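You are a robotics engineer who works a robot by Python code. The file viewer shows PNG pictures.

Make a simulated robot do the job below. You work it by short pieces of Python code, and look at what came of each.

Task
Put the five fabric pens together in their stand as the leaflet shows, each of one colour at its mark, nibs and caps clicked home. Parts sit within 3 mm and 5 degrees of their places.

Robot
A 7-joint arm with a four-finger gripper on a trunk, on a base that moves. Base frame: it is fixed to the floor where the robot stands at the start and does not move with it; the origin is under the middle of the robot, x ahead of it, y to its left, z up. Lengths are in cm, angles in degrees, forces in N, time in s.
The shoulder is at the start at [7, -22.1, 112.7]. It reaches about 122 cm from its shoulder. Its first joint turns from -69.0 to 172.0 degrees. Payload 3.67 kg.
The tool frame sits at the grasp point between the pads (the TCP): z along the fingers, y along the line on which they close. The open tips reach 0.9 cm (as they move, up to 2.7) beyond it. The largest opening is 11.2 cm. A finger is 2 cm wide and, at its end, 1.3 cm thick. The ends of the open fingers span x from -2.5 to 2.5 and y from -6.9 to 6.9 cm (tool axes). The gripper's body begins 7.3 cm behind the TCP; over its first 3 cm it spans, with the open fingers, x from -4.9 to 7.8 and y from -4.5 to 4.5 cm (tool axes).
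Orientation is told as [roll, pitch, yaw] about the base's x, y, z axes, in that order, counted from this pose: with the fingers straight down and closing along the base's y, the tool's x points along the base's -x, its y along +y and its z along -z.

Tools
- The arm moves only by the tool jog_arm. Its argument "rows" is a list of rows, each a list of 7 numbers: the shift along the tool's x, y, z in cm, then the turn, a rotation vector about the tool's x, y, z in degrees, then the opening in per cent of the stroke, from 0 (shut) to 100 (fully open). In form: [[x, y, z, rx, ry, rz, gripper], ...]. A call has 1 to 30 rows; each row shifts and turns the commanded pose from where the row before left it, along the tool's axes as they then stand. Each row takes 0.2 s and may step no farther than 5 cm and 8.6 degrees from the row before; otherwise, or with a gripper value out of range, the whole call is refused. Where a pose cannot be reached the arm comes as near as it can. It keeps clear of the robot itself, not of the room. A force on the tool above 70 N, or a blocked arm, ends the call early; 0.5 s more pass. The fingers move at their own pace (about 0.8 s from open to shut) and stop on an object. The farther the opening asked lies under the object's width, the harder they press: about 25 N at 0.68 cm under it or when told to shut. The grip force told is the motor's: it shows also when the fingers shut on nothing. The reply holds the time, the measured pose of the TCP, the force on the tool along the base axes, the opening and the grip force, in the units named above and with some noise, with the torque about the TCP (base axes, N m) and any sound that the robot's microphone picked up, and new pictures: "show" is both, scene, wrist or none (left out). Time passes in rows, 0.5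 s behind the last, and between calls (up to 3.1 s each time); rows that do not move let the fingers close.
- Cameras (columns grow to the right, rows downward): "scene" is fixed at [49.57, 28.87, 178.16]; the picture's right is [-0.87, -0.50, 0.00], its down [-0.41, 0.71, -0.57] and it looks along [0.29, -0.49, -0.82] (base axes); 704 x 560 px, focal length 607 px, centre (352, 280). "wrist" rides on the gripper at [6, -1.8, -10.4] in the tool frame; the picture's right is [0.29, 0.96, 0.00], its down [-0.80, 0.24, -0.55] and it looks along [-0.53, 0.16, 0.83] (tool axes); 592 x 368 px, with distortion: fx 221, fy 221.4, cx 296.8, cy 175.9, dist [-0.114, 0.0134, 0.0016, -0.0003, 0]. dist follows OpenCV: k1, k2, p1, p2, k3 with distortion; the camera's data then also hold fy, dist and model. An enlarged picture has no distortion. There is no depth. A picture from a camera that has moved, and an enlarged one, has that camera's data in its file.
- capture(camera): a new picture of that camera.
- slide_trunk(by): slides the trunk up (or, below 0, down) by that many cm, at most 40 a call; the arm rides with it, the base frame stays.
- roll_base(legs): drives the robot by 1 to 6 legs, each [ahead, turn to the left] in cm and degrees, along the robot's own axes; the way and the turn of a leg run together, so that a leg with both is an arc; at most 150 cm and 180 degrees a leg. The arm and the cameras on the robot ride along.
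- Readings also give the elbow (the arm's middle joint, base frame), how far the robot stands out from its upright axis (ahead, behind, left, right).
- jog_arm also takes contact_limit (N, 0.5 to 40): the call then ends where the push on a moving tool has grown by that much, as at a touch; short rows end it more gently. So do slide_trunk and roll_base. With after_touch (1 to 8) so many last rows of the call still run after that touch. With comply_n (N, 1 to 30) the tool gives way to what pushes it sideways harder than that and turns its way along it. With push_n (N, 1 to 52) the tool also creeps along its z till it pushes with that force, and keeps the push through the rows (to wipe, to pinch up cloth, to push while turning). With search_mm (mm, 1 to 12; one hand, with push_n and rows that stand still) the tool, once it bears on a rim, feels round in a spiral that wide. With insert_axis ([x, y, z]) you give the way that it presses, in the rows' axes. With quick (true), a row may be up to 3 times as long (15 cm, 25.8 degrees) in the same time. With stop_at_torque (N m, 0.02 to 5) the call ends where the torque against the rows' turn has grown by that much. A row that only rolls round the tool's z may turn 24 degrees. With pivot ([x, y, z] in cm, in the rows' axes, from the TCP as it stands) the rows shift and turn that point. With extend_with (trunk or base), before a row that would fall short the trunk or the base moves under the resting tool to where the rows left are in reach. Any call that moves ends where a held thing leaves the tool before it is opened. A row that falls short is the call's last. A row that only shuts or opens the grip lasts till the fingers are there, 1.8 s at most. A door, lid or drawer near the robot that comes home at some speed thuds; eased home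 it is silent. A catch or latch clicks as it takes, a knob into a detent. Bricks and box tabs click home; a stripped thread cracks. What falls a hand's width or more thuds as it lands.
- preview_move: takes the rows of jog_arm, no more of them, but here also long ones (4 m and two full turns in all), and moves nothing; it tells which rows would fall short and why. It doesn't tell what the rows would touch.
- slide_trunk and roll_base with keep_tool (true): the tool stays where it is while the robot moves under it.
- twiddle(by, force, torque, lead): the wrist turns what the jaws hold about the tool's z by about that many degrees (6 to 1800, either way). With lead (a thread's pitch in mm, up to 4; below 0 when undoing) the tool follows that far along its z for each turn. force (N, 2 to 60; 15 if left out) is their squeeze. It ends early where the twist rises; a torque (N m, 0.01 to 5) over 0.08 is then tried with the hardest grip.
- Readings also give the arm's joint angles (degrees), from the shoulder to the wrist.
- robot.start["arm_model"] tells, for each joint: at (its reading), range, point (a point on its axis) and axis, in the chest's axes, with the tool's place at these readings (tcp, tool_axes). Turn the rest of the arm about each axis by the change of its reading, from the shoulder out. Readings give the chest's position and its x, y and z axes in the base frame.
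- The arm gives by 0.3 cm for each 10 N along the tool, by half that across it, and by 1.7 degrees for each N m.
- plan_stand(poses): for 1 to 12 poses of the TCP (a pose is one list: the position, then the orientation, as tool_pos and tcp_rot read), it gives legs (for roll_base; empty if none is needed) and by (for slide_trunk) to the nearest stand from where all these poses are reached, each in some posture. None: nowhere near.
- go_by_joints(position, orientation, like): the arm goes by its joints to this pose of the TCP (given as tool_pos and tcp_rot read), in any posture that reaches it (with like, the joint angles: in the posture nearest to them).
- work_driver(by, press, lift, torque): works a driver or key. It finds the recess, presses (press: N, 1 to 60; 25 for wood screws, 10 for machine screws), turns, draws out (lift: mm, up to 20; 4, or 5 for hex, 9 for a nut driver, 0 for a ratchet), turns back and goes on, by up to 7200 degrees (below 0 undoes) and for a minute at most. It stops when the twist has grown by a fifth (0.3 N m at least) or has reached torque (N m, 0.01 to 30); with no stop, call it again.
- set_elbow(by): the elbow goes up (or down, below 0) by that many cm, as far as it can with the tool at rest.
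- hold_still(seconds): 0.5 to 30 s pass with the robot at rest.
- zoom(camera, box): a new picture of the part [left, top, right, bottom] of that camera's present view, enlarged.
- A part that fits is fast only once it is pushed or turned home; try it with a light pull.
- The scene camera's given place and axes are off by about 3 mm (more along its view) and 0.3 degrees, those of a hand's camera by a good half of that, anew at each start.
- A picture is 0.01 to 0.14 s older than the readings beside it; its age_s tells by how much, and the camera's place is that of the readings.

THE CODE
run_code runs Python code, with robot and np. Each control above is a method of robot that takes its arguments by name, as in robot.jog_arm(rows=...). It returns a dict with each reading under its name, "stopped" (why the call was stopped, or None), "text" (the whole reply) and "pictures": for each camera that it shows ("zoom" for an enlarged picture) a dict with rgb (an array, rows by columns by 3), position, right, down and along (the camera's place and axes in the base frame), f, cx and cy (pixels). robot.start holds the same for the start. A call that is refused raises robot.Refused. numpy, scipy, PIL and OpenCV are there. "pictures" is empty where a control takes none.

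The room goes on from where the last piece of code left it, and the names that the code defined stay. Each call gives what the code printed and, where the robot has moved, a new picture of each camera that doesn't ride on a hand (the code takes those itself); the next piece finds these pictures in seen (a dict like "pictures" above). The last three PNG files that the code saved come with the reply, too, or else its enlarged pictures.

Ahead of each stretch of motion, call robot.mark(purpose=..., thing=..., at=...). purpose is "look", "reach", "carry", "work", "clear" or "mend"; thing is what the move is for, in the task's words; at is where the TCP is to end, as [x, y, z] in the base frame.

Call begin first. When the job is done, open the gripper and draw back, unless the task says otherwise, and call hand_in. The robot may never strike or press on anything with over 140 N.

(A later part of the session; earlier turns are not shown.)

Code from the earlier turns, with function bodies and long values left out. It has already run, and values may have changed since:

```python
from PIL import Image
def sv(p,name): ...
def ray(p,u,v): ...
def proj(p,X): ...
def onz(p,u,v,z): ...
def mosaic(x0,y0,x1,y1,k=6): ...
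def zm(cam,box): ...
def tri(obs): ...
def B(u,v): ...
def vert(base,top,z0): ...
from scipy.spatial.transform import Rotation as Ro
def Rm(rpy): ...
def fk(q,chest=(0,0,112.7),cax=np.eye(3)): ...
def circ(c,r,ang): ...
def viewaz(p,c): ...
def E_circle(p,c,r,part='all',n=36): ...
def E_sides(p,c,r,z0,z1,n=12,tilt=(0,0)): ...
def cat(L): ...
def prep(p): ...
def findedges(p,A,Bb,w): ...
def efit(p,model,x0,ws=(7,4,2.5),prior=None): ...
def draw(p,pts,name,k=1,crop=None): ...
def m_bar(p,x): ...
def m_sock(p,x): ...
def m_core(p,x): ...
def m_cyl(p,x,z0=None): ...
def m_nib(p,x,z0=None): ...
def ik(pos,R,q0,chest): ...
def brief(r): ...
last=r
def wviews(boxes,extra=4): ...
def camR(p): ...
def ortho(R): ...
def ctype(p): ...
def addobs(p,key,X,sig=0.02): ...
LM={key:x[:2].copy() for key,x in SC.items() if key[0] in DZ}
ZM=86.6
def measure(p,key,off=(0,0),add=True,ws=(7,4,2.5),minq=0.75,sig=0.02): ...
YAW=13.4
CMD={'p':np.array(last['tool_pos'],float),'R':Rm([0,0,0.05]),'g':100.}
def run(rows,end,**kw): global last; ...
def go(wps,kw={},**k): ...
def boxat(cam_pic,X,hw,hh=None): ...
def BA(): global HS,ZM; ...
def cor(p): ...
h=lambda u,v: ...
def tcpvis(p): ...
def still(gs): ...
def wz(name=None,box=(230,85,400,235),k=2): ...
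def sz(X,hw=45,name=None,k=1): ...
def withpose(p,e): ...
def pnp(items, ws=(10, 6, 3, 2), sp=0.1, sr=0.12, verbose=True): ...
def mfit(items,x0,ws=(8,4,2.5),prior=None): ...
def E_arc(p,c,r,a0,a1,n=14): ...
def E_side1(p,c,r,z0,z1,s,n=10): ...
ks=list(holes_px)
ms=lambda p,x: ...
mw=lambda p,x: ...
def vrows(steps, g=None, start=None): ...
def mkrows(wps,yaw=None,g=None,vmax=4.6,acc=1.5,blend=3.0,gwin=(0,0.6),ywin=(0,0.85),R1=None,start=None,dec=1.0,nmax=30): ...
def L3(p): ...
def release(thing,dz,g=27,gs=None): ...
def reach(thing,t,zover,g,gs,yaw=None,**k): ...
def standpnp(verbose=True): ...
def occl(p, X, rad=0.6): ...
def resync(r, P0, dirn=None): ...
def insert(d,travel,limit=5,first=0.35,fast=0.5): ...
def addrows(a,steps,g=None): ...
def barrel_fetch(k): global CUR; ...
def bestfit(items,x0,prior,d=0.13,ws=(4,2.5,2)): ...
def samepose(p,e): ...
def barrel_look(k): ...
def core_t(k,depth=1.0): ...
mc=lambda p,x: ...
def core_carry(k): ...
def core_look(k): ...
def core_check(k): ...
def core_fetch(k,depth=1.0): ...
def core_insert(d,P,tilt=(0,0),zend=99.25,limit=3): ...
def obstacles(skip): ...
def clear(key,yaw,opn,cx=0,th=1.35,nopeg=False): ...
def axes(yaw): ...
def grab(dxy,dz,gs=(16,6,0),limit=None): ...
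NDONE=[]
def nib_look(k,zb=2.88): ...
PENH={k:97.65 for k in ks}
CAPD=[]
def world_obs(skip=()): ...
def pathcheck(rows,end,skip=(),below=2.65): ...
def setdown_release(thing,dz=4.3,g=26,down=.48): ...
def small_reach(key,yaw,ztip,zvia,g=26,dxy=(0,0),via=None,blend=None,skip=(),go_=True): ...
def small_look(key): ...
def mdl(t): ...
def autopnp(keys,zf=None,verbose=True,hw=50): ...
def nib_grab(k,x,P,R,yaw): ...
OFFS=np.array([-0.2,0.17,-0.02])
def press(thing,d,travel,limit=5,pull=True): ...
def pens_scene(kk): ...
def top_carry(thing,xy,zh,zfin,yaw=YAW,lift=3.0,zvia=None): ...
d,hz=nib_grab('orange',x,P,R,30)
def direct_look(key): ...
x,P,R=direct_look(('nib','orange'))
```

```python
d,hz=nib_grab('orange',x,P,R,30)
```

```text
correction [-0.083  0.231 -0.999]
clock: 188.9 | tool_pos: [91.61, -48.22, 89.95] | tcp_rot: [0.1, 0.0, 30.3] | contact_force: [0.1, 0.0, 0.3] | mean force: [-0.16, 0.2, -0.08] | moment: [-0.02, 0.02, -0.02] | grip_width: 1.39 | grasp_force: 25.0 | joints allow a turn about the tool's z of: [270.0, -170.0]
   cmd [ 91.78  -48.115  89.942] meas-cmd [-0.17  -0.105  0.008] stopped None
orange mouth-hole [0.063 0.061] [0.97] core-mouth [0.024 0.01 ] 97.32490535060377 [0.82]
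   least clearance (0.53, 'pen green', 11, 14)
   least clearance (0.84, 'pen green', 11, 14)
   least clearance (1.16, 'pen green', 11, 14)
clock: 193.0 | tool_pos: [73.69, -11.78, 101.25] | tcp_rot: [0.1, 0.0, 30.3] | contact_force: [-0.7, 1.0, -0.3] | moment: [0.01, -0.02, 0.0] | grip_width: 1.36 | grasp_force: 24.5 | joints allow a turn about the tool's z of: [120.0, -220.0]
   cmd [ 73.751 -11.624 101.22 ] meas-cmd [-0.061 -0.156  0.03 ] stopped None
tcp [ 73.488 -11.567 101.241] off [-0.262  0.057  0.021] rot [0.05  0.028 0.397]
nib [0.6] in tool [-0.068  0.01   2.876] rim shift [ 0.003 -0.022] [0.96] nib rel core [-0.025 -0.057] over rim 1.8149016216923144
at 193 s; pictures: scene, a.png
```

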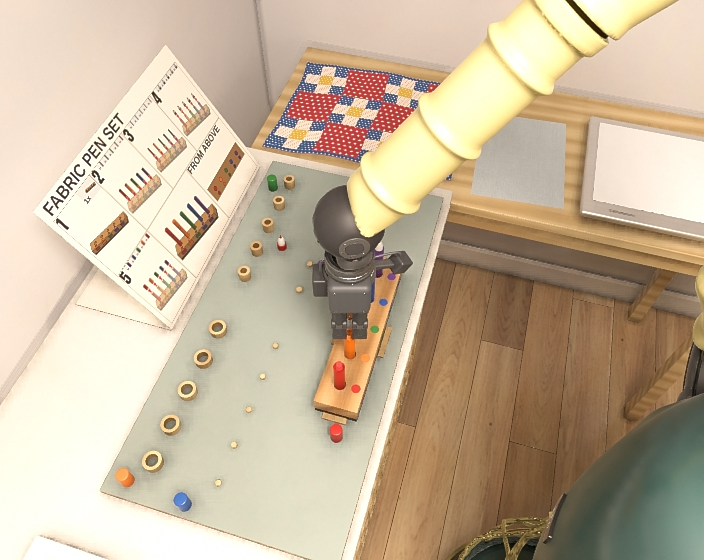

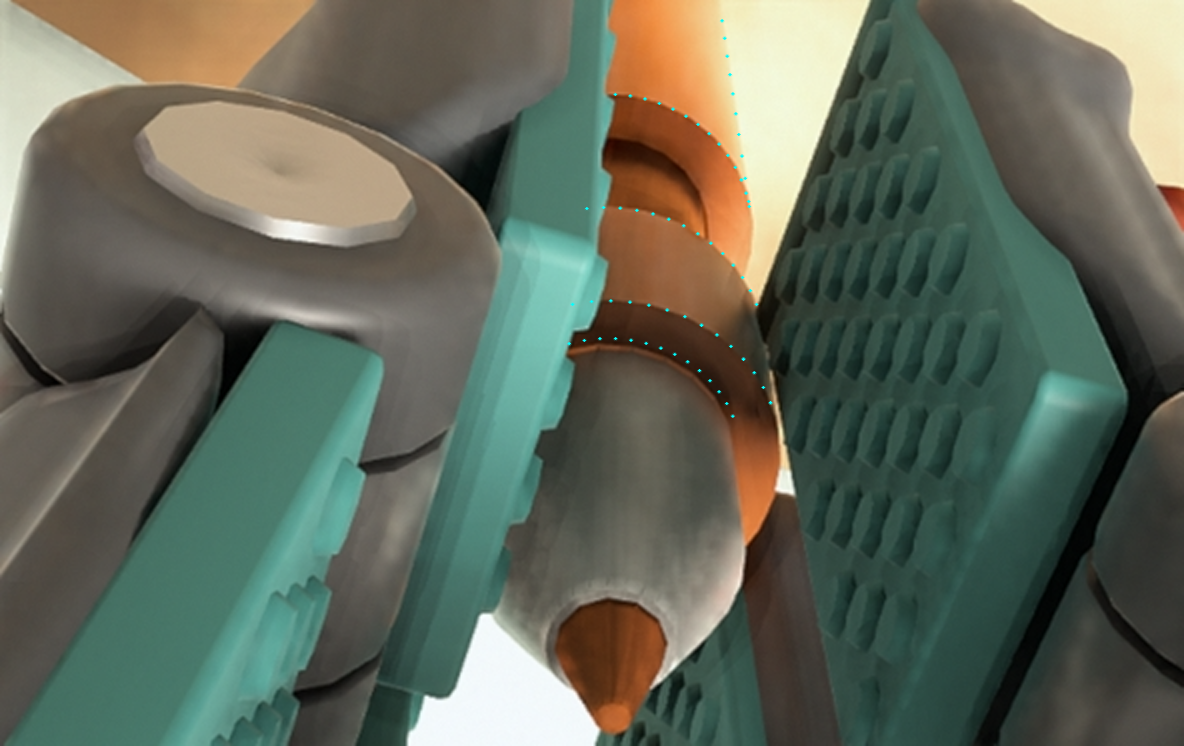

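```python
print(press('orange nib',d*.7,hz))
```

```text
clock: 195.4 | tool_pos: [73.65, -11.68, 99.39] | tcp_rot: [0.1, 0.1, 30.3] | contact_force: [-0.8, -0.1, 0.2] | moment: [-0.04, 0.05, 0.03] | grip_width: 1.36 | grasp_force: 25.0 | joints allow a turn about the tool's z of: [120.0, -220.0] | heard: snap | stopped in row 10: the force on the tool changed by as much as was asked; the commanded pose now lies on the row's line, as far along as the tool got
   cmd [ 73.768 -11.585  99.005] meas-cmd [-0.118 -0.095  0.385] stopped stopped in row 10: the force on the tool changed by as much as was asked; the commanded pose now lies on the row's line, as far along as the tool got
   went 1.83 of 1.81
clock: 196.3 | tool_pos: [73.6, -11.52, 100.01] | tcp_rot: [0.0, 0.0, 30.3] | contact_force: [0.5, -0.9, -0.9] | moment: [-0.08, -0.05, -0.02] | grip_width: 1.36 | grasp_force: 24.3 | joints allow a turn about the tool's z of: [120.0, -220.0]
   cmd [ 73.768 -11.585  99.87 ] meas-cmd [-0.168  0.065  0.14 ] stopped None
True
at 196 s; pictures: scene, a.png, b.png
```

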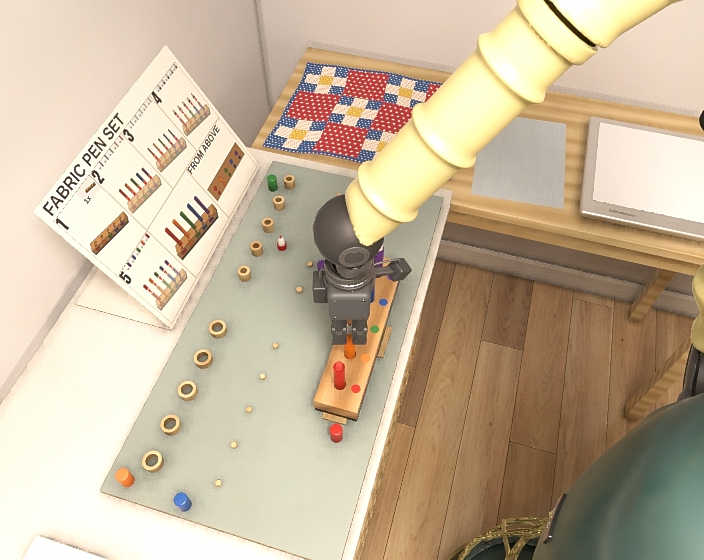

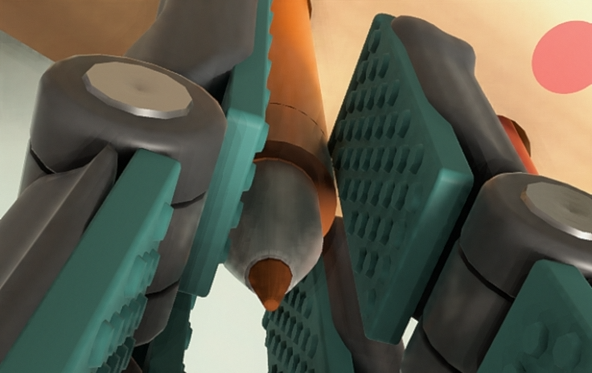

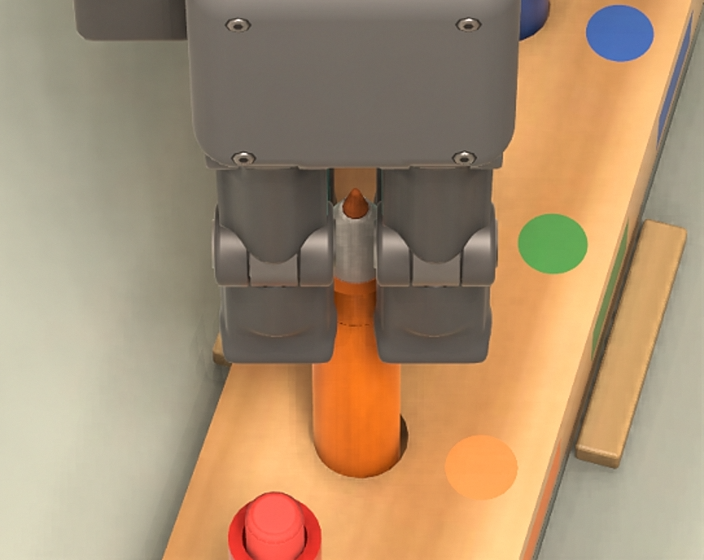

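```python
setdown_release('orange nib',dz=4.4);NDONE.append('orange');PENH['orange']=100.15
OFFN=np.array([-0.22,0.16,0.03])
small_reach(('nib','red'),30,1.5,102.5)
x,P,R=direct_look(('nib','red'))
OFFS=np.array([-0.22,0.13,0.0])
d,hz=nib_grab('red',x,P,R,30)
```

```text
clock: 198.9 | tool_pos: [73.5, -11.74, 103.86] | tcp_rot: [-0.1, 0.0, 30.3] | contact_force: [0.3, -0.5, -0.2] | moment: [0.0, -0.02, 0.0] | grip_width: 2.85 | grasp_force: 0.1 | joints allow a turn about the tool's z of: [120.0, -220.0]
   cmd [ 73.768 -11.585 103.79 ] meas-cmd [-0.268 -0.155  0.07 ] stopped None
   least clearance (0.43, 'csock', 10, 12)
clock: 202.8 | tool_pos: [97.22, -26.68, 91.23] | tcp_rot: [-0.1, 0.0, 30.3] | contact_force: [0.5, 0.1, 0.2] | moment: [-0.03, 0.01, 0.02] | grip_width: 2.85 | grasp_force: 0.1 | joints allow a turn about the tool's z of: [210.0, -180.0]
   cmd [ 97.434 -26.585  91.111] meas-cmd [-0.214 -0.095  0.119] stopped None
[0.98] P [ 96.996 -26.36   91.171] [-0.207  0.028] in tool [ 0.011 -0.033  4.149]
   correction [-0.028 -0.033 -1.249]
clock: 204.8 | tool_pos: [97.22, -26.56, 89.98] | tcp_rot: [0.0, 0.0, 30.3] | contact_force: [0.0, -0.1, -0.2] | mean force: [0.1, -0.04, 0.13] | moment: [-0.01, 0.05, -0.01] | grip_width: 1.41 | grasp_force: 24.7 | joints allow a turn about the tool's z of: [210.0, -180.0]
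   cmd [ 97.412 -26.612  89.862] meas-cmd [-0.192  0.052  0.118] stopped None
red mouth-hole [ 0.067 -0.017] [0.86] core-mouth [ 0.014 -0.04 ] 97.30215920664554 [0.84]
   least clearance (0.51, 'pen orange', 9, 12)
   least clearance (0.82, 'pen orange', 9, 12)
   least clearance (1.18, 'pen orange', 10, 13)
clock: 208.7 | tool_pos: [72.32, -6.35, 101.41] | tcp_rot: [0.0, 0.0, 30.3] | contact_force: [1.2, -0.1, 0.0] | moment: [0.02, 0.02, -0.01] | grip_width: 1.41 | grasp_force: 24.9 | joints allow a turn about the tool's z of: [100.0, -220.0]
   cmd [ 72.446  -6.235 101.2  ] meas-cmd [-0.126 -0.115  0.21 ] stopped None
tcp [ 72.157  -6.035 101.341] off [-0.289  0.2    0.141] rot [-0.301 -0.005  0.253]
nib [0.55] in tool [ 0.211 -0.124  2.273] rim shift [0.012 0.024] [0.92] nib rel core [-0.204 -0.152] over rim 2.5189060829812036
at 209 s; pictures: scene, a.png
```

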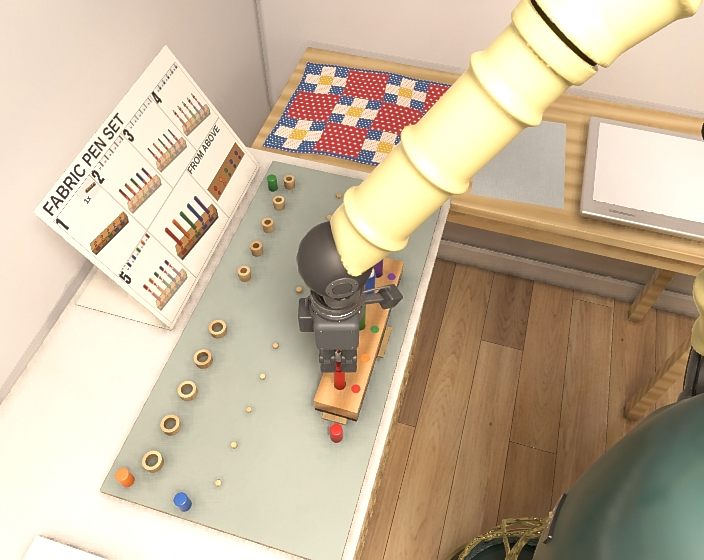

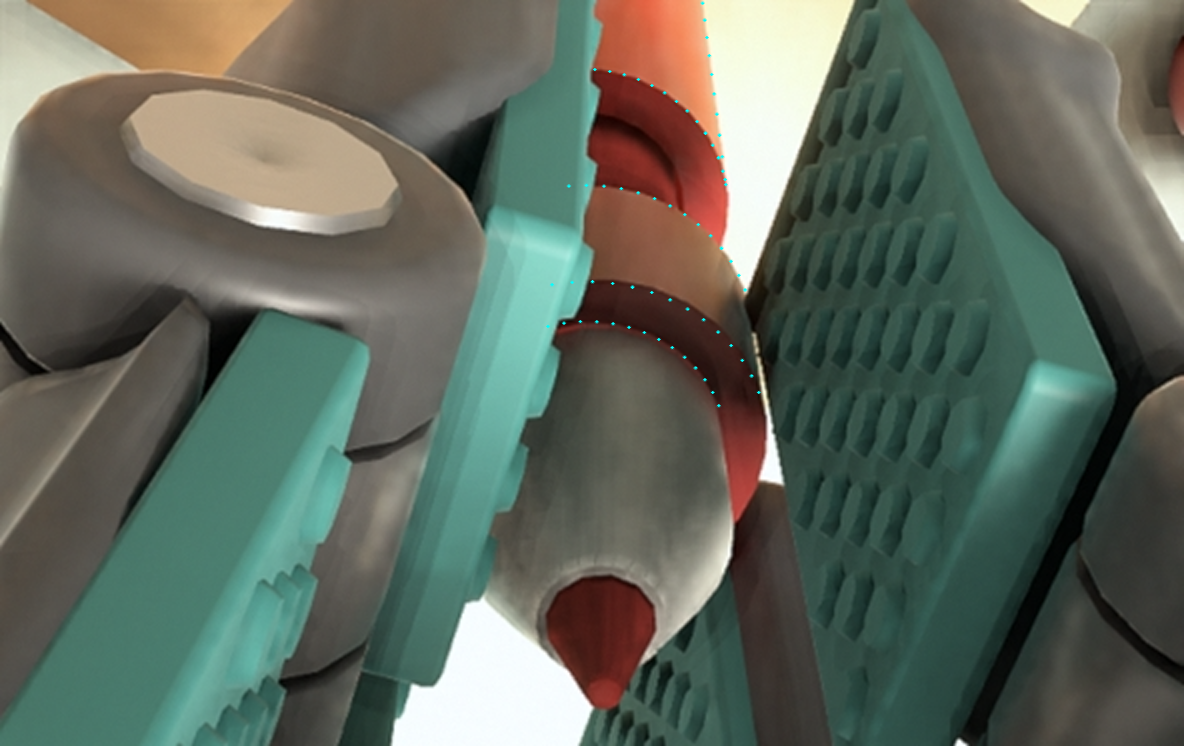

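```python
print(press('red nib',np.array([.02,-.04]),1.87))
```

```text
clock: 211.0 | tool_pos: [72.29, -6.27, 99.36] | tcp_rot: [0.1, 0.0, 30.3] | contact_force: [-0.2, 0.8, 0.2] | moment: [0.05, 0.04, 0.0] | grip_width: 1.41 | grasp_force: 24.9 | joints allow a turn about the tool's z of: [100.0, -220.0] | heard: snap | stopped in row 9: the force on the tool changed by as much as was asked; the commanded pose now lies on the row's line, as far along as the tool got
   cmd [72.466 -6.275 98.93 ] meas-cmd [-0.176  0.005  0.43 ] stopped stopped in row 9: the force on the tool changed by as much as was asked; the commanded pose now lies on the row's line, as far along as the tool got
   went 1.84 of 1.87
clock: 211.8 | tool_pos: [72.22, -6.35, 100.11] | tcp_rot: [0.1, -0.1, 30.3] | contact_force: [-0.7, 0.0, -0.2] | moment: [0.14, 0.05, 0.0] | grip_width: 1.41 | grasp_force: 24.6 | joints allow a turn about the tool's z of: [100.0, -220.0]
   cmd [72.466 -6.275 99.84 ] meas-cmd [-0.246 -0.075  0.27 ] stopped None
True
at 212 s; pictures: scene, a.png, b.png
```

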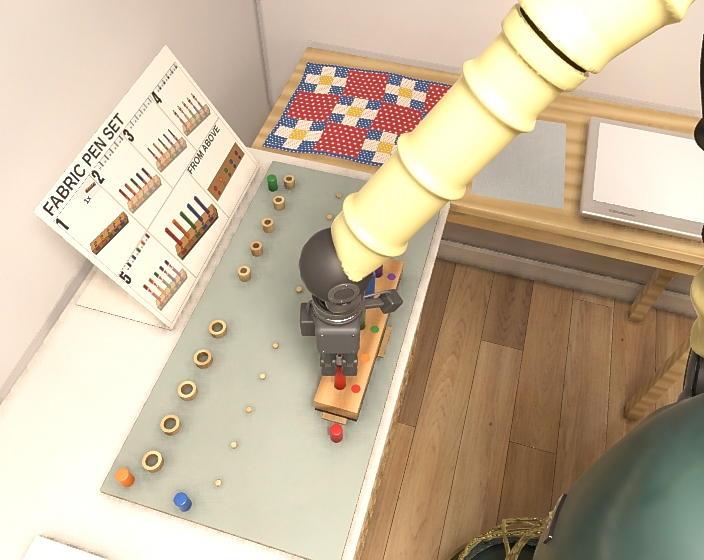

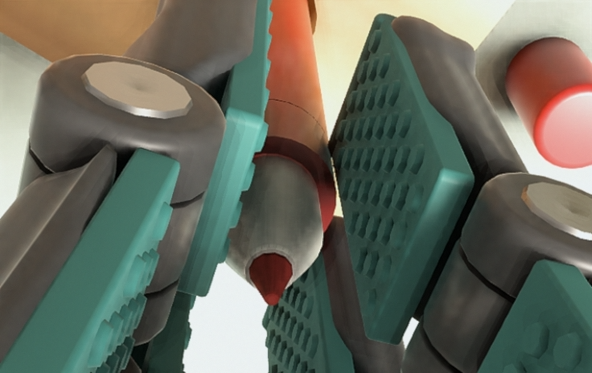

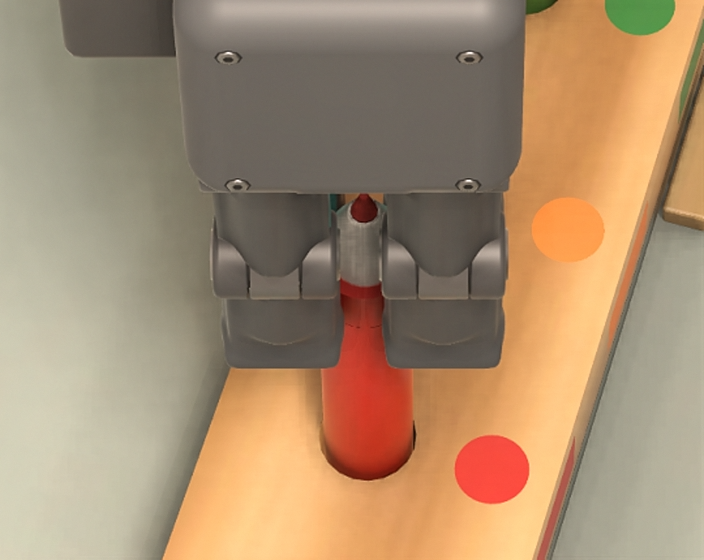

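```python
CMD['p'][2]+=0.17
setdown_release('red nib',dz=4.4,down=.6);NDONE.append('red');PENH['red']=100.15
OFFN=np.array([-0.28,0.17,0.0])
small_reach(('cap','red'),13.1,4.1,103.6,g=25,blend=[(3.5,4)])
x,P,R=small_look(('cap','red'))
x2,P2,R2=direct_look(('cap','red'))
fw=wz('b.png');s=sz(np.r_[LM['cap','red'],ZM+3],45,'c.png')
```

```text
clock: 214.9 | tool_pos: [72.17, -6.42, 103.83] | tcp_rot: [-0.3, 0.0, 30.2] | contact_force: [-0.3, -0.3, 0.8] | moment: [-0.02, -0.02, 0.0] | grip_width: 2.92 | grasp_force: 0.0 | joints allow a turn about the tool's z of: [100.0, -220.0]
   cmd [ 72.466  -6.275 103.81 ] meas-cmd [-0.296 -0.145  0.02 ] stopped None
   least clearance (0.6, 'pen red', 2, 8)
clock: 217.2 | tool_pos: [69.11, 0.34, 93.63] | tcp_rot: [0.0, 0.0, 13.1] | contact_force: [0.2, 1.0, 0.2] | moment: [-0.02, 0.0, 0.0] | grip_width: 2.92 | grasp_force: 0.0 | joints allow a turn about the tool's z of: [50.0, -250.0]
   cmd [69.27   0.223 93.741] meas-cmd [-0.16   0.117 -0.111] stopped None
['cap:red', 'peg:4', 'dot:gre', 'dot:red']
pnp e [ 0.003  0.049 -0.103 -0.037  0.081  0.007] med 0.37 inl 130 / 148 | tcp [68.914  0.432 93.652] off [-0.356  0.209 -0.089] rot err [0.019 0.141 0.245]
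[0.83] [-0.01  -0.009] in tool [-0.068 -0.068  6.631]
[0.9] P [68.933  0.419 93.686] [ 0.019 -0.02 ] in tool [-0.081 -0.059  6.664]
at 217 s; pictures: scene, a.png, b.png, c.png
```

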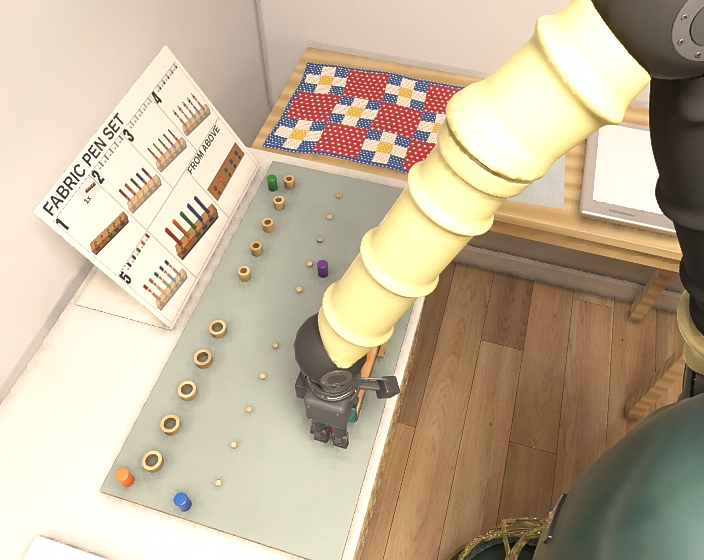

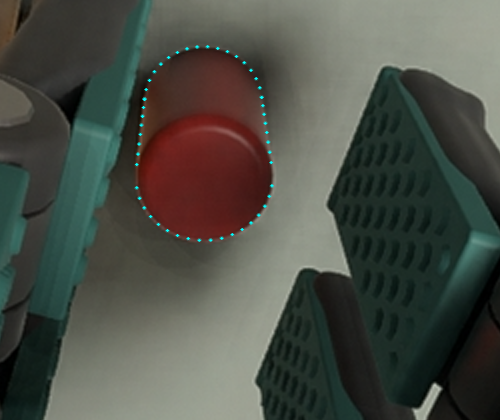

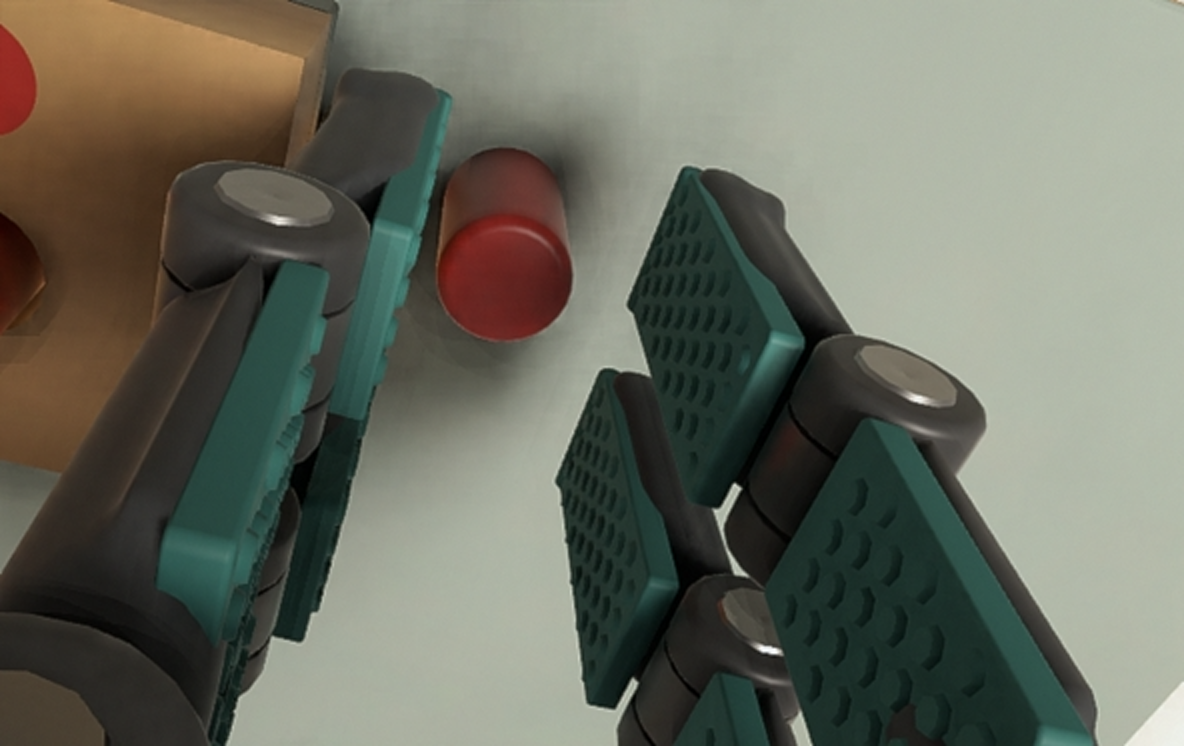

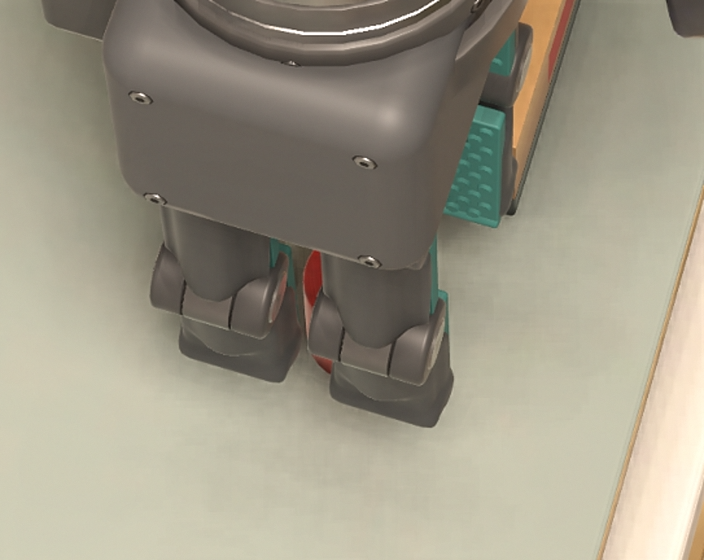

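```python
def cap_grab(k,x,P,R,ztip,limit=None,dx=0):
    global CZB
    CZB=ztip+2.62
    want=np.r_[x,ZM]-R@np.array([-.03+dx,-.02,CZB]);dd=want-P;print('   correction',dd)
    assert np.linalg.norm(dd[:2])<0.4
    r=grab(dd[:2]*.8,-dd[2],gs=(18,8,0),limit=limit);assert 1.45<r['grip_width']<1.85
    CMD['p'][2]+=(P[2]+dd[2]-CMD['p'][2])*0.7
def cap_carry(k,yaw,lift=3.0):
    zh=100.6+CZB;t=np.r_[LM['stop',k],zh]-OFFS;p0=CMD['p'];Ld=np.linalg.norm(t[:2]-p0[:2])
    for up in(2.2,2.8,3.4,4.0,4.6):
        zv=zh+up-.6
        a=mkrows([[p0[0],p0[1],zv],t+[0,0,up],t+[0,0,.4]],blend=[(zv-p0[2]-lift,7) if Ld>15 else (6,4),(5,min(up-1.0,2.2))],yaw=yaw,ywin=(0.3,0.85))
        Pp=a[1]['P'];i0=int(np.argmax(Pp[:,2]>p0[2]+lift))
        sub=dict(a[1]);sub['P']=Pp[i0:];sub['Rs']=a[1]['Rs'][i0:]
        c1=pathcheck(a[0][i0:],sub,skip=(('cap',k),),below=2.65)
        D=np.vstack([Pp[i]*(1-u)+Pp[i+1]*u for i in range(len(Pp)-1) for u in np.linspace(0,1,8)]);c2=9
        for j in ks:
            dh=np.linalg.norm(D[:,:2]+OFFS[:2]-LM['hole',j],axis=1);m=(dh>0.5) if j==k else dh>-1
            c2=min(c2,np.maximum(dh-2,D[:,2]-CZB-PENH[j])[m].min())
        print('   cap clearance',round(c2,2))
        if c1>0.9 and c2>0.9: break
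    else: raise Exception('no path')
    robot.mark(purpose='carry',thing=k+' cap',at=L3([*LM['stop',k],97.75+CZB]))
    run(*addrows(a,[[0,0,-.25],[0,0,-.15]]))
OFFS=np.array([-0.3,0.17,0.0])
cap_grab('red',x,P,R,1.7,limit=6)
cap_carry('red',13.1)
fw=wz('a.png',box=(255,100,355,190));s=sz(np.r_[LM['stop','red'],100],45,'b.png',k=1)
```

```text
correction [ 0.042 -0.037 -2.311]
clock: 220.0 | tool_pos: [69.09, 0.02, 91.39] | tcp_rot: [0.1, 0.0, 13.1] | contact_force: [0.2, 0.4, -0.2] | mean force: [-0.09, -0.01, -0.24] | moment: [0.0, -0.02, -0.01] | grip_width: 1.61 | grasp_force: 24.7 | joints allow a turn about the tool's z of: [40.0, -250.0]
   cmd [69.304  0.193 91.431] meas-cmd [-0.214 -0.173 -0.041] stopped None
   least clearance (1.74, 'stand', 0, 7)
   cap clearance 1.95
clock: 222.5 | tool_pos: [72.47, -6.35, 104.77] | tcp_rot: [0.1, 0.0, 13.1] | contact_force: [0.5, 0.5, -0.1] | moment: [-0.01, 0.0, -0.02] | grip_width: 1.61 | grasp_force: 24.4 | joints allow a turn about the tool's z of: [80.0, -240.0]
   cmd [ 72.519  -6.255 104.92 ] meas-cmd [-0.049 -0.095 -0.15 ] stopped None
at 223 s; pictures: scene, a.png, b.png
```

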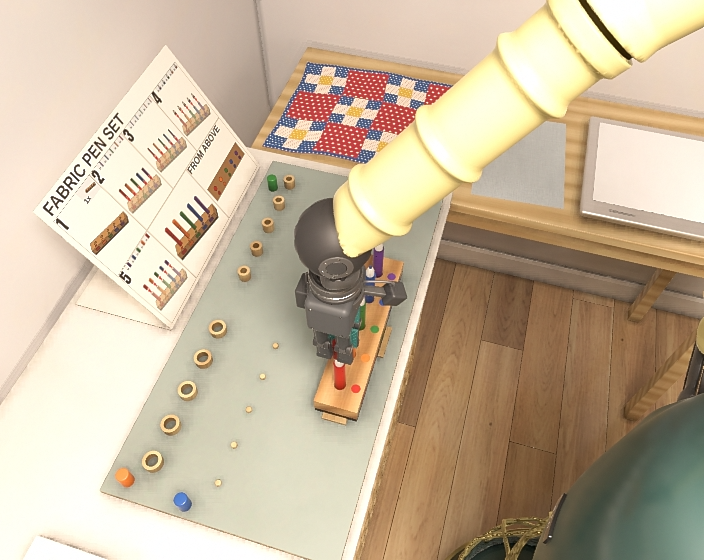

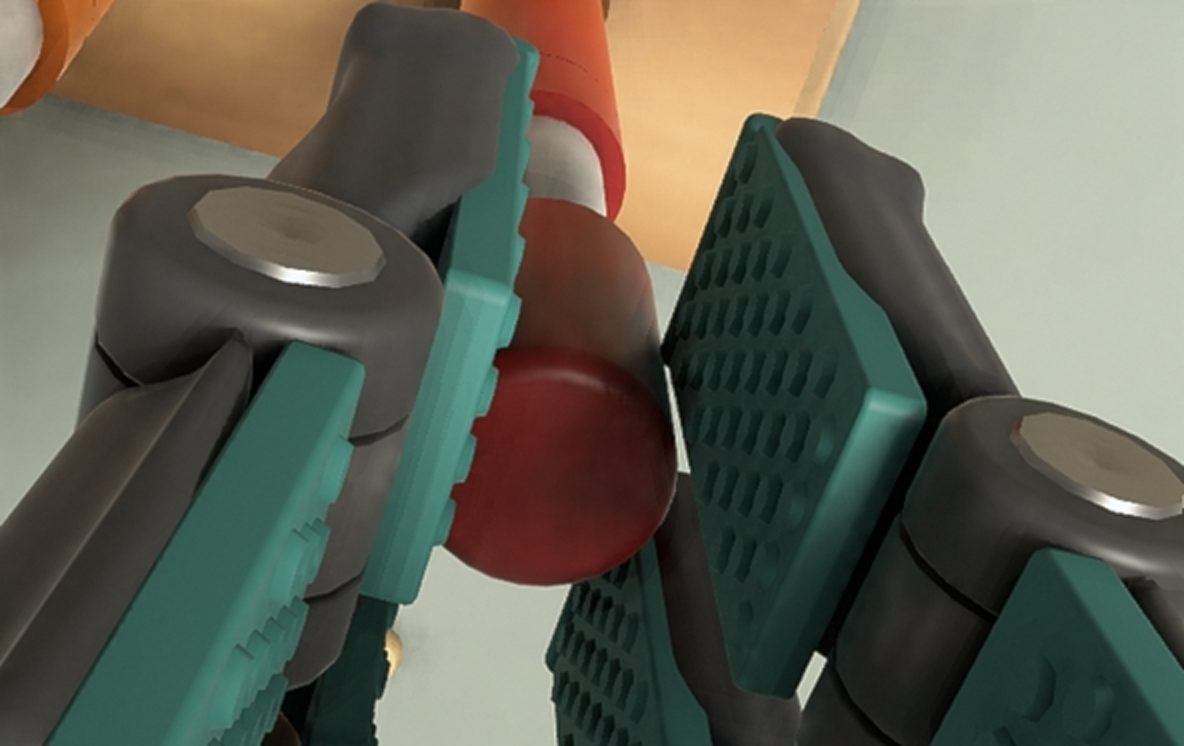

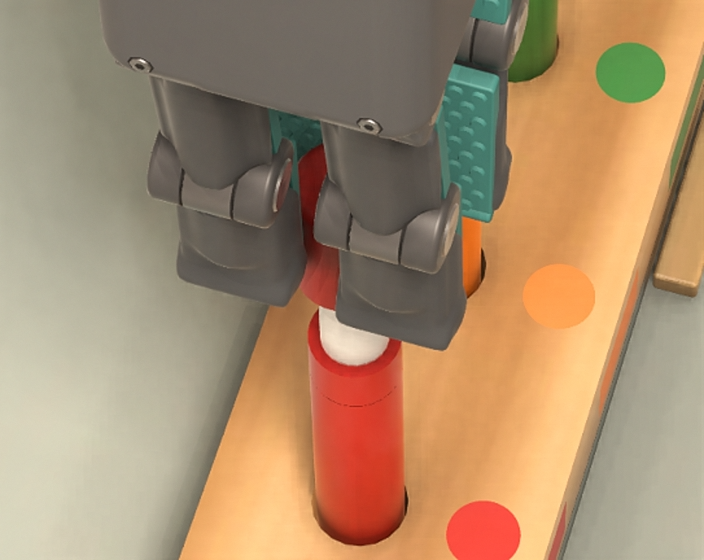

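```python
_mdl5=mdl
def mdl(t):
    if t=='stop': return lambda p,x:E_sides(p,[x[0],x[1],96.55],.895,92.5,97.0,12)
    return _mdl5(t)
def cap_look(k):
    o,P,R,pp=autopnp([('dot',j) for j in ks if j!='orange']+[('stop',j) for j in ks if j!=k]+[('cap',j) for j in ks if j not in CAPD and j!=k]+[('csock',j) for j in ks],verbose=False)
    print('tcp',P,'off',P-CMD['p'],'rot',Ro.from_matrix(R@CMD['R'].T).as_rotvec(degrees=True))
    w=robot.capture(camera='wrist')['pictures']['wrist']
    fw=samepose(zm('wrist',boxat(w,P+R@[0,0,3.6],56)),o[0])
    zb=P[2]-CZB
    mn=lambda p,x:cat([E_arc(p,[x[0],x[1],zb],.98,-85,0),E_side1(p,[x[0],x[1],zb],.98,zb+.1,zb+1.2,-1,6)])
    x,q=bestfit([(fw,mn)],(P+R@[-.03,-.02,CZB])[:2],prior=[.3,.3],d=.06,ws=(5,3,2.5))
    xt,qt=mfit([(fw,lambda p,x:E_arc(p,[x[0],x[1],zb+2.9],.975,-200,-95))],x,ws=(6,4,2.5))
    mr=lambda p,x:cat([E_arc(p,[x[0],x[1],97.75],.895,-100,-5),E_arc(p,[x[0],x[1],97.75],.67,-80,-5),E_side1(p,[x[0],x[1],96.55],.895,96,97.6,-1)])
    xr,qr=bestfit([(fw,mr)],LM['stop',k],ws=(5,3,2.5),prior=[.3,.3],d=.08)
    print('cap',q,'in tool',R.T@(np.r_[x,zb]-P),'top-bottom',xt-x,qt,'collar-hole',xr-LM['hole',k],qr,'cap rel nib',x-xr,'over shoulder',zb-97.75)
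    draw(fw,np.vstack([mn(fw,x)[0],mr(fw,xr)[0]]),'a.png',k=2)
    return xr-x,zb-97.75
d,hz=cap_look('red')
```

```text
tcp [ 72.235  -6.071 104.81 ] off [-0.283  0.184 -0.11 ] rot [-0.025  0.227  0.191]
cap [1.0] in tool [-0.118  0.019  4.32 ] top-bottom [0.047 0.038] [1.0] collar-hole [ 0.066 -0.045] [0.87] cap rel nib [0.111 0.085] over shoulder 2.7397669424146898
at 223 s; pictures: a.png
```

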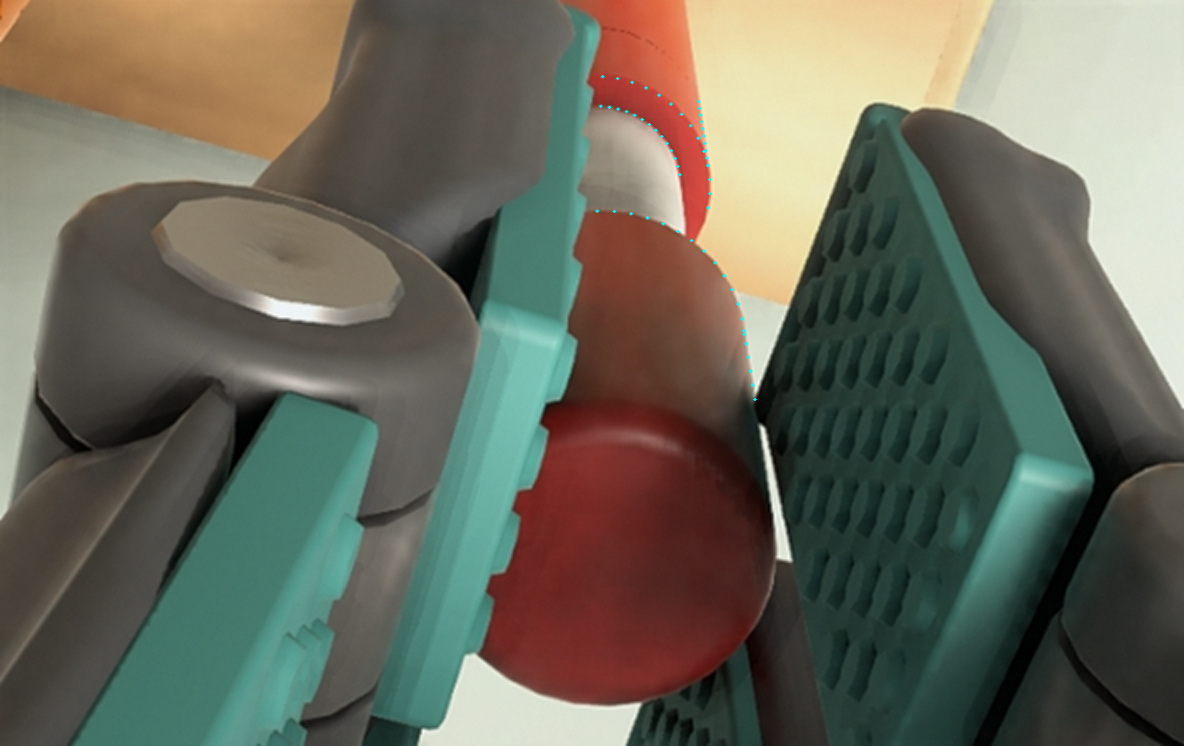

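```python
print(press('red cap',np.array([-.09,-.05]),hz+.05))
```

```text
clock: 225.5 | tool_pos: [72.19, -6.41, 102.17] | tcp_rot: [0.1, 0.0, 13.1] | contact_force: [0.3, -0.6, 2.2] | moment: [0.02, 0.02, 0.05] | grip_width: 1.61 | grasp_force: 23.8 | joints allow a turn about the tool's z of: [90.0, -240.0] | stopped in row 12: the force on the tool changed by as much as was asked; the commanded pose now lies on the row's line, as far along as the tool got
   cmd [ 72.429  -6.305 101.73 ] meas-cmd [-0.239 -0.105  0.44 ] stopped stopped in row 12: the force on the tool changed by as much as was asked; the commanded pose now lies on the row's line, as far along as the tool got
   went 2.75 of 2.79
False
at 225 s; pictures: scene, a.png, b.png
```

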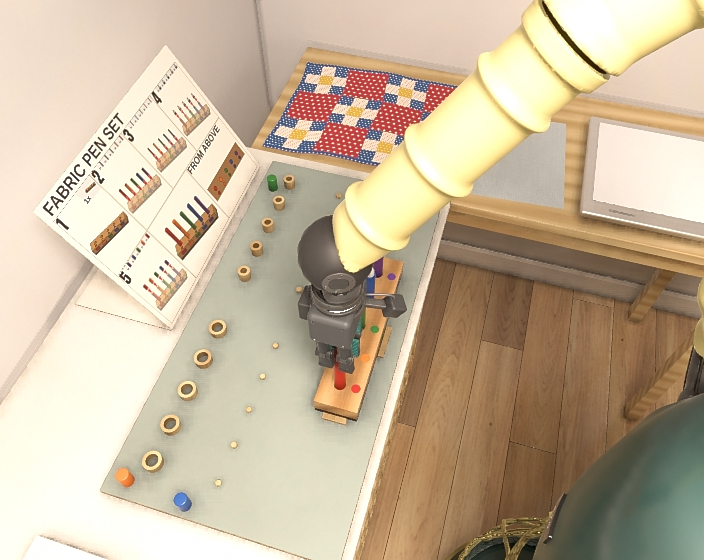

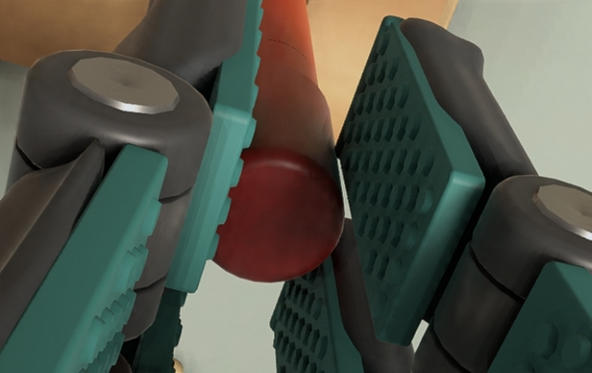

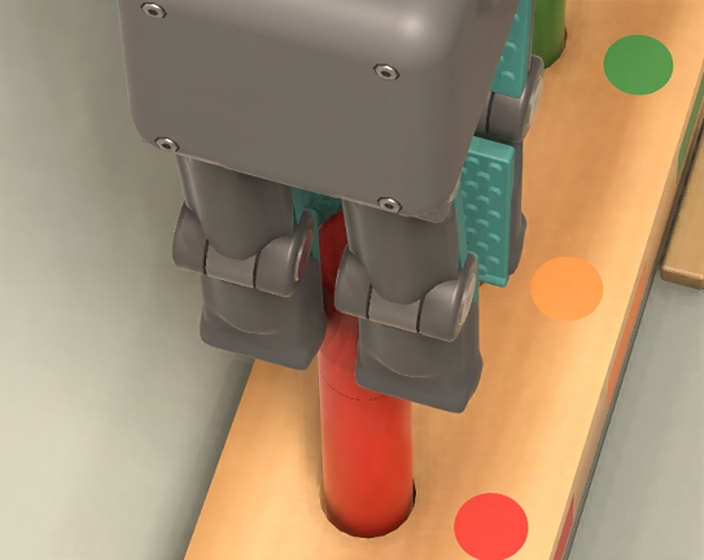

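```python
r=run(*vrows([[0,0,-.12]]*6),contact_limit=13);resync(r,None)
fw=wz('a.png',box=(255,100,355,190),k=1)
```

```text
clock: 227.4 | tool_pos: [72.23, -6.46, 102.06] | tcp_rot: [0.1, -0.1, 13.1] | contact_force: [0.2, 0.6, 2.1] | moment: [0.03, -0.06, 0.01] | grip_width: 1.61 | grasp_force: 24.6 | joints allow a turn about the tool's z of: [90.0, -240.0] | heard: snap | stopped in row 6: the force on the tool changed by as much as was asked; the commanded pose now lies on the row's line, as far along as the tool got
   cmd [ 72.429  -6.305 101.43 ] meas-cmd [-0.199 -0.155  0.63 ] stopped stopped in row 6: the force on the tool changed by as much as was asked; the commanded pose now lies on the row's line, as far along as the tool got
at 227 s; pictures: scene, a.png
```

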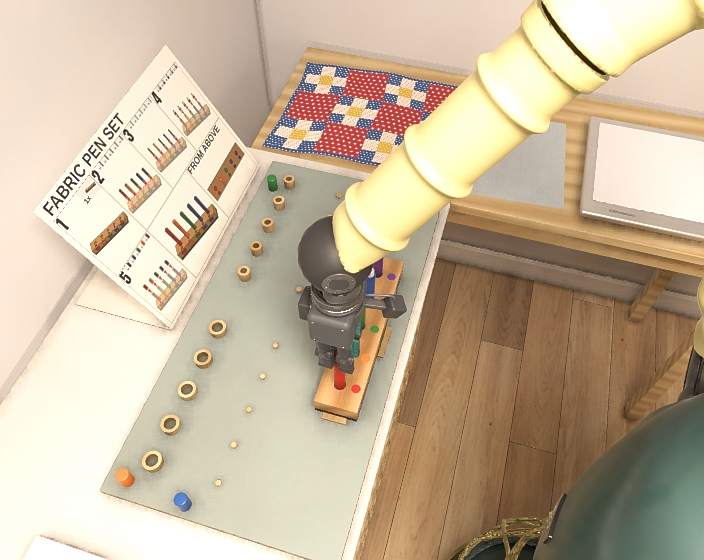

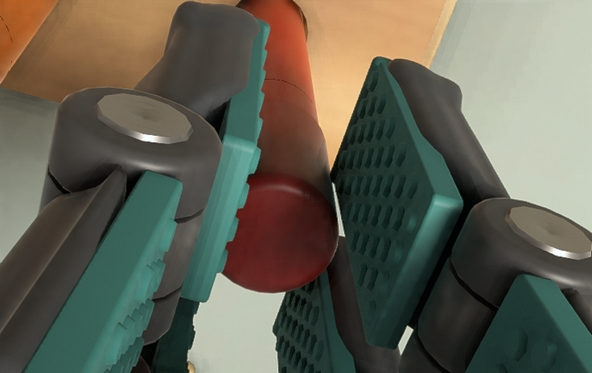

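```python
BX=(255,100,355,190)
f0=wz(box=BX)
r=run(*vrows([[0,0,.25],[0,0,.25]]))
f1=wz(box=BX);Image.fromarray(np.hstack([f0['rgb'],f1['rgb']])).save('a.png')
```

```text
clock: 228.1 | tool_pos: [72.27, -6.28, 102.49] | tcp_rot: [0.1, 0.0, 13.1] | contact_force: [-0.3, 0.7, -0.4] | moment: [-0.03, -0.02, -0.01] | grip_width: 1.61 | grasp_force: 24.1 | joints allow a turn about the tool's z of: [80.0, -240.0]
   cmd [ 72.429  -6.305 102.54 ] meas-cmd [-0.159  0.025 -0.05 ] stopped None
at 228 s; pictures: scene, a.png
```

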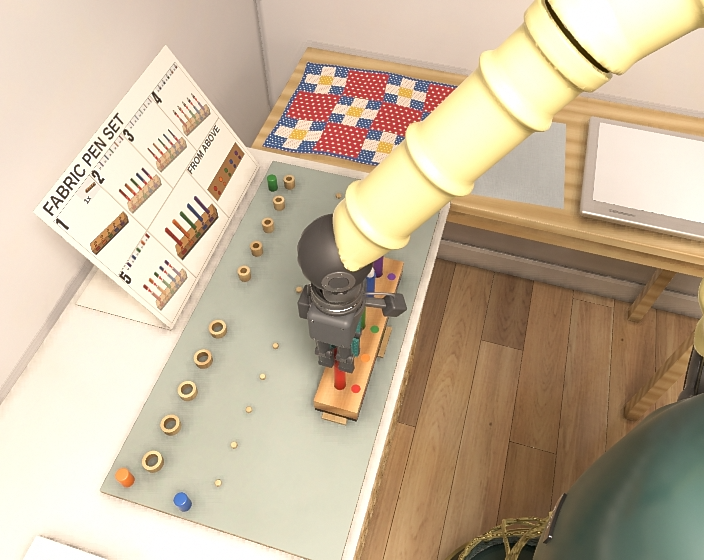

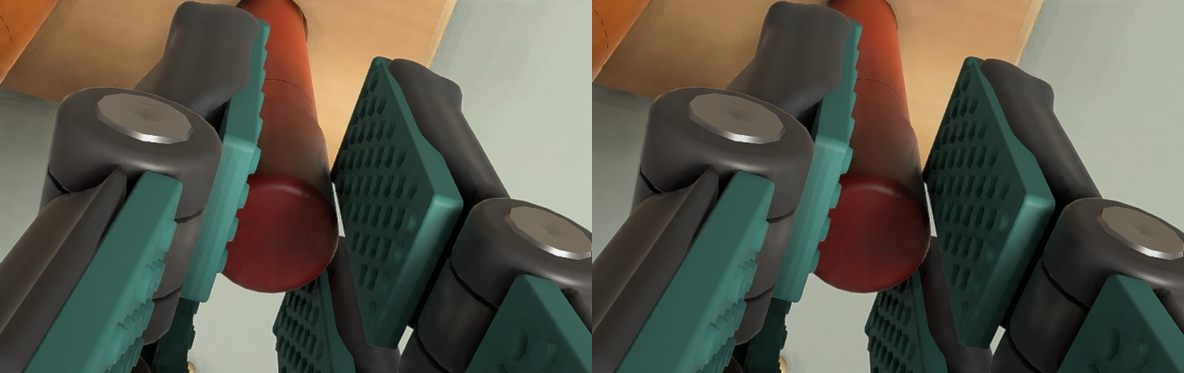

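```python
setdown_release('red cap',dz=2.6,g=28,down=.46);CAPD.append('red');PENH['red']=100.78
OFFN=np.array([-0.28,0.2,-0.03])
small_reach(('cap','orange'),13.1,3.3,102.5,g=28)
x,P,R=direct_look(('cap','orange'))
cap_grab('orange',x,P,R,1.75)
cap_carry('orange',13.1)
d,hz=cap_look('orange')
```

```text
clock: 230.0 | tool_pos: [72.19, -6.43, 104.57] | tcp_rot: [0.1, 0.0, 13.1] | contact_force: [0.1, 0.3, 0.0] | moment: [0.01, -0.02, 0.01] | grip_width: 3.16 | grasp_force: 0.0 | joints allow a turn about the tool's z of: [70.0, -240.0]
   cmd [ 72.429  -6.305 104.68 ] meas-cmd [-0.239 -0.125 -0.11 ] stopped None
   least clearance (0.92, 'pen red', 2, 13)
clock: 233.3 | tool_pos: [92.53, 21.67, 92.76] | tcp_rot: [0.1, 0.1, 13.1] | contact_force: [0.8, 0.6, -0.3] | moment: [-0.02, 0.01, -0.02] | grip_width: 3.16 | grasp_force: 0.1 | joints allow a turn about the tool's z of: [20.0, -230.0]
   cmd [92.627 21.607 92.971] meas-cmd [-0.097  0.063 -0.211] stopped None
[0.96] P [92.324 21.723 92.866] [-0.055 -0.168] in tool [ 0.029 -0.072  5.844]
   correction [-0.051 -0.066 -1.474]
clock: 235.2 | tool_pos: [92.41, 21.51, 91.27] | tcp_rot: [0.1, 0.1, 13.1] | contact_force: [-0.3, -0.1, 0.3] | mean force: [-0.03, 0.15, 0.55] | moment: [0.01, 0.0, -0.02] | grip_width: 1.6 | grasp_force: 24.7 | joints allow a turn about the tool's z of: [20.0, -230.0]
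   cmd [92.586 21.554 91.497] meas-cmd [-0.176 -0.044 -0.227] stopped None
   least clearance (2.57, 'pen green', 13, 14)
   cap clearance 1.89
clock: 239.2 | tool_pos: [73.74, -11.76, 104.87] | tcp_rot: [-0.1, 0.1, 13.2] | contact_force: [-0.3, -0.6, -0.4] | moment: [-0.01, 0.01, 0.03] | grip_width: 1.6 | grasp_force: 24.7 | joints allow a turn about the tool's z of: [130.0, -230.0]
   cmd [ 73.839 -11.629 104.97 ] meas-cmd [-0.099 -0.131 -0.1  ] stopped None
tcp [ 73.491 -11.47  104.839] off [-0.348  0.16  -0.131] rot [-0.251  0.029  0.203]
cap [0.95] in tool [-0.101  0.036  4.37 ] top-bottom [0.041 0.034] [1.0] collar-hole [0.068 0.056] [0.55] cap rel nib [0.036 0.034] over shoulder 2.718789354194797
at 239 s; pictures: scene, a.png
```

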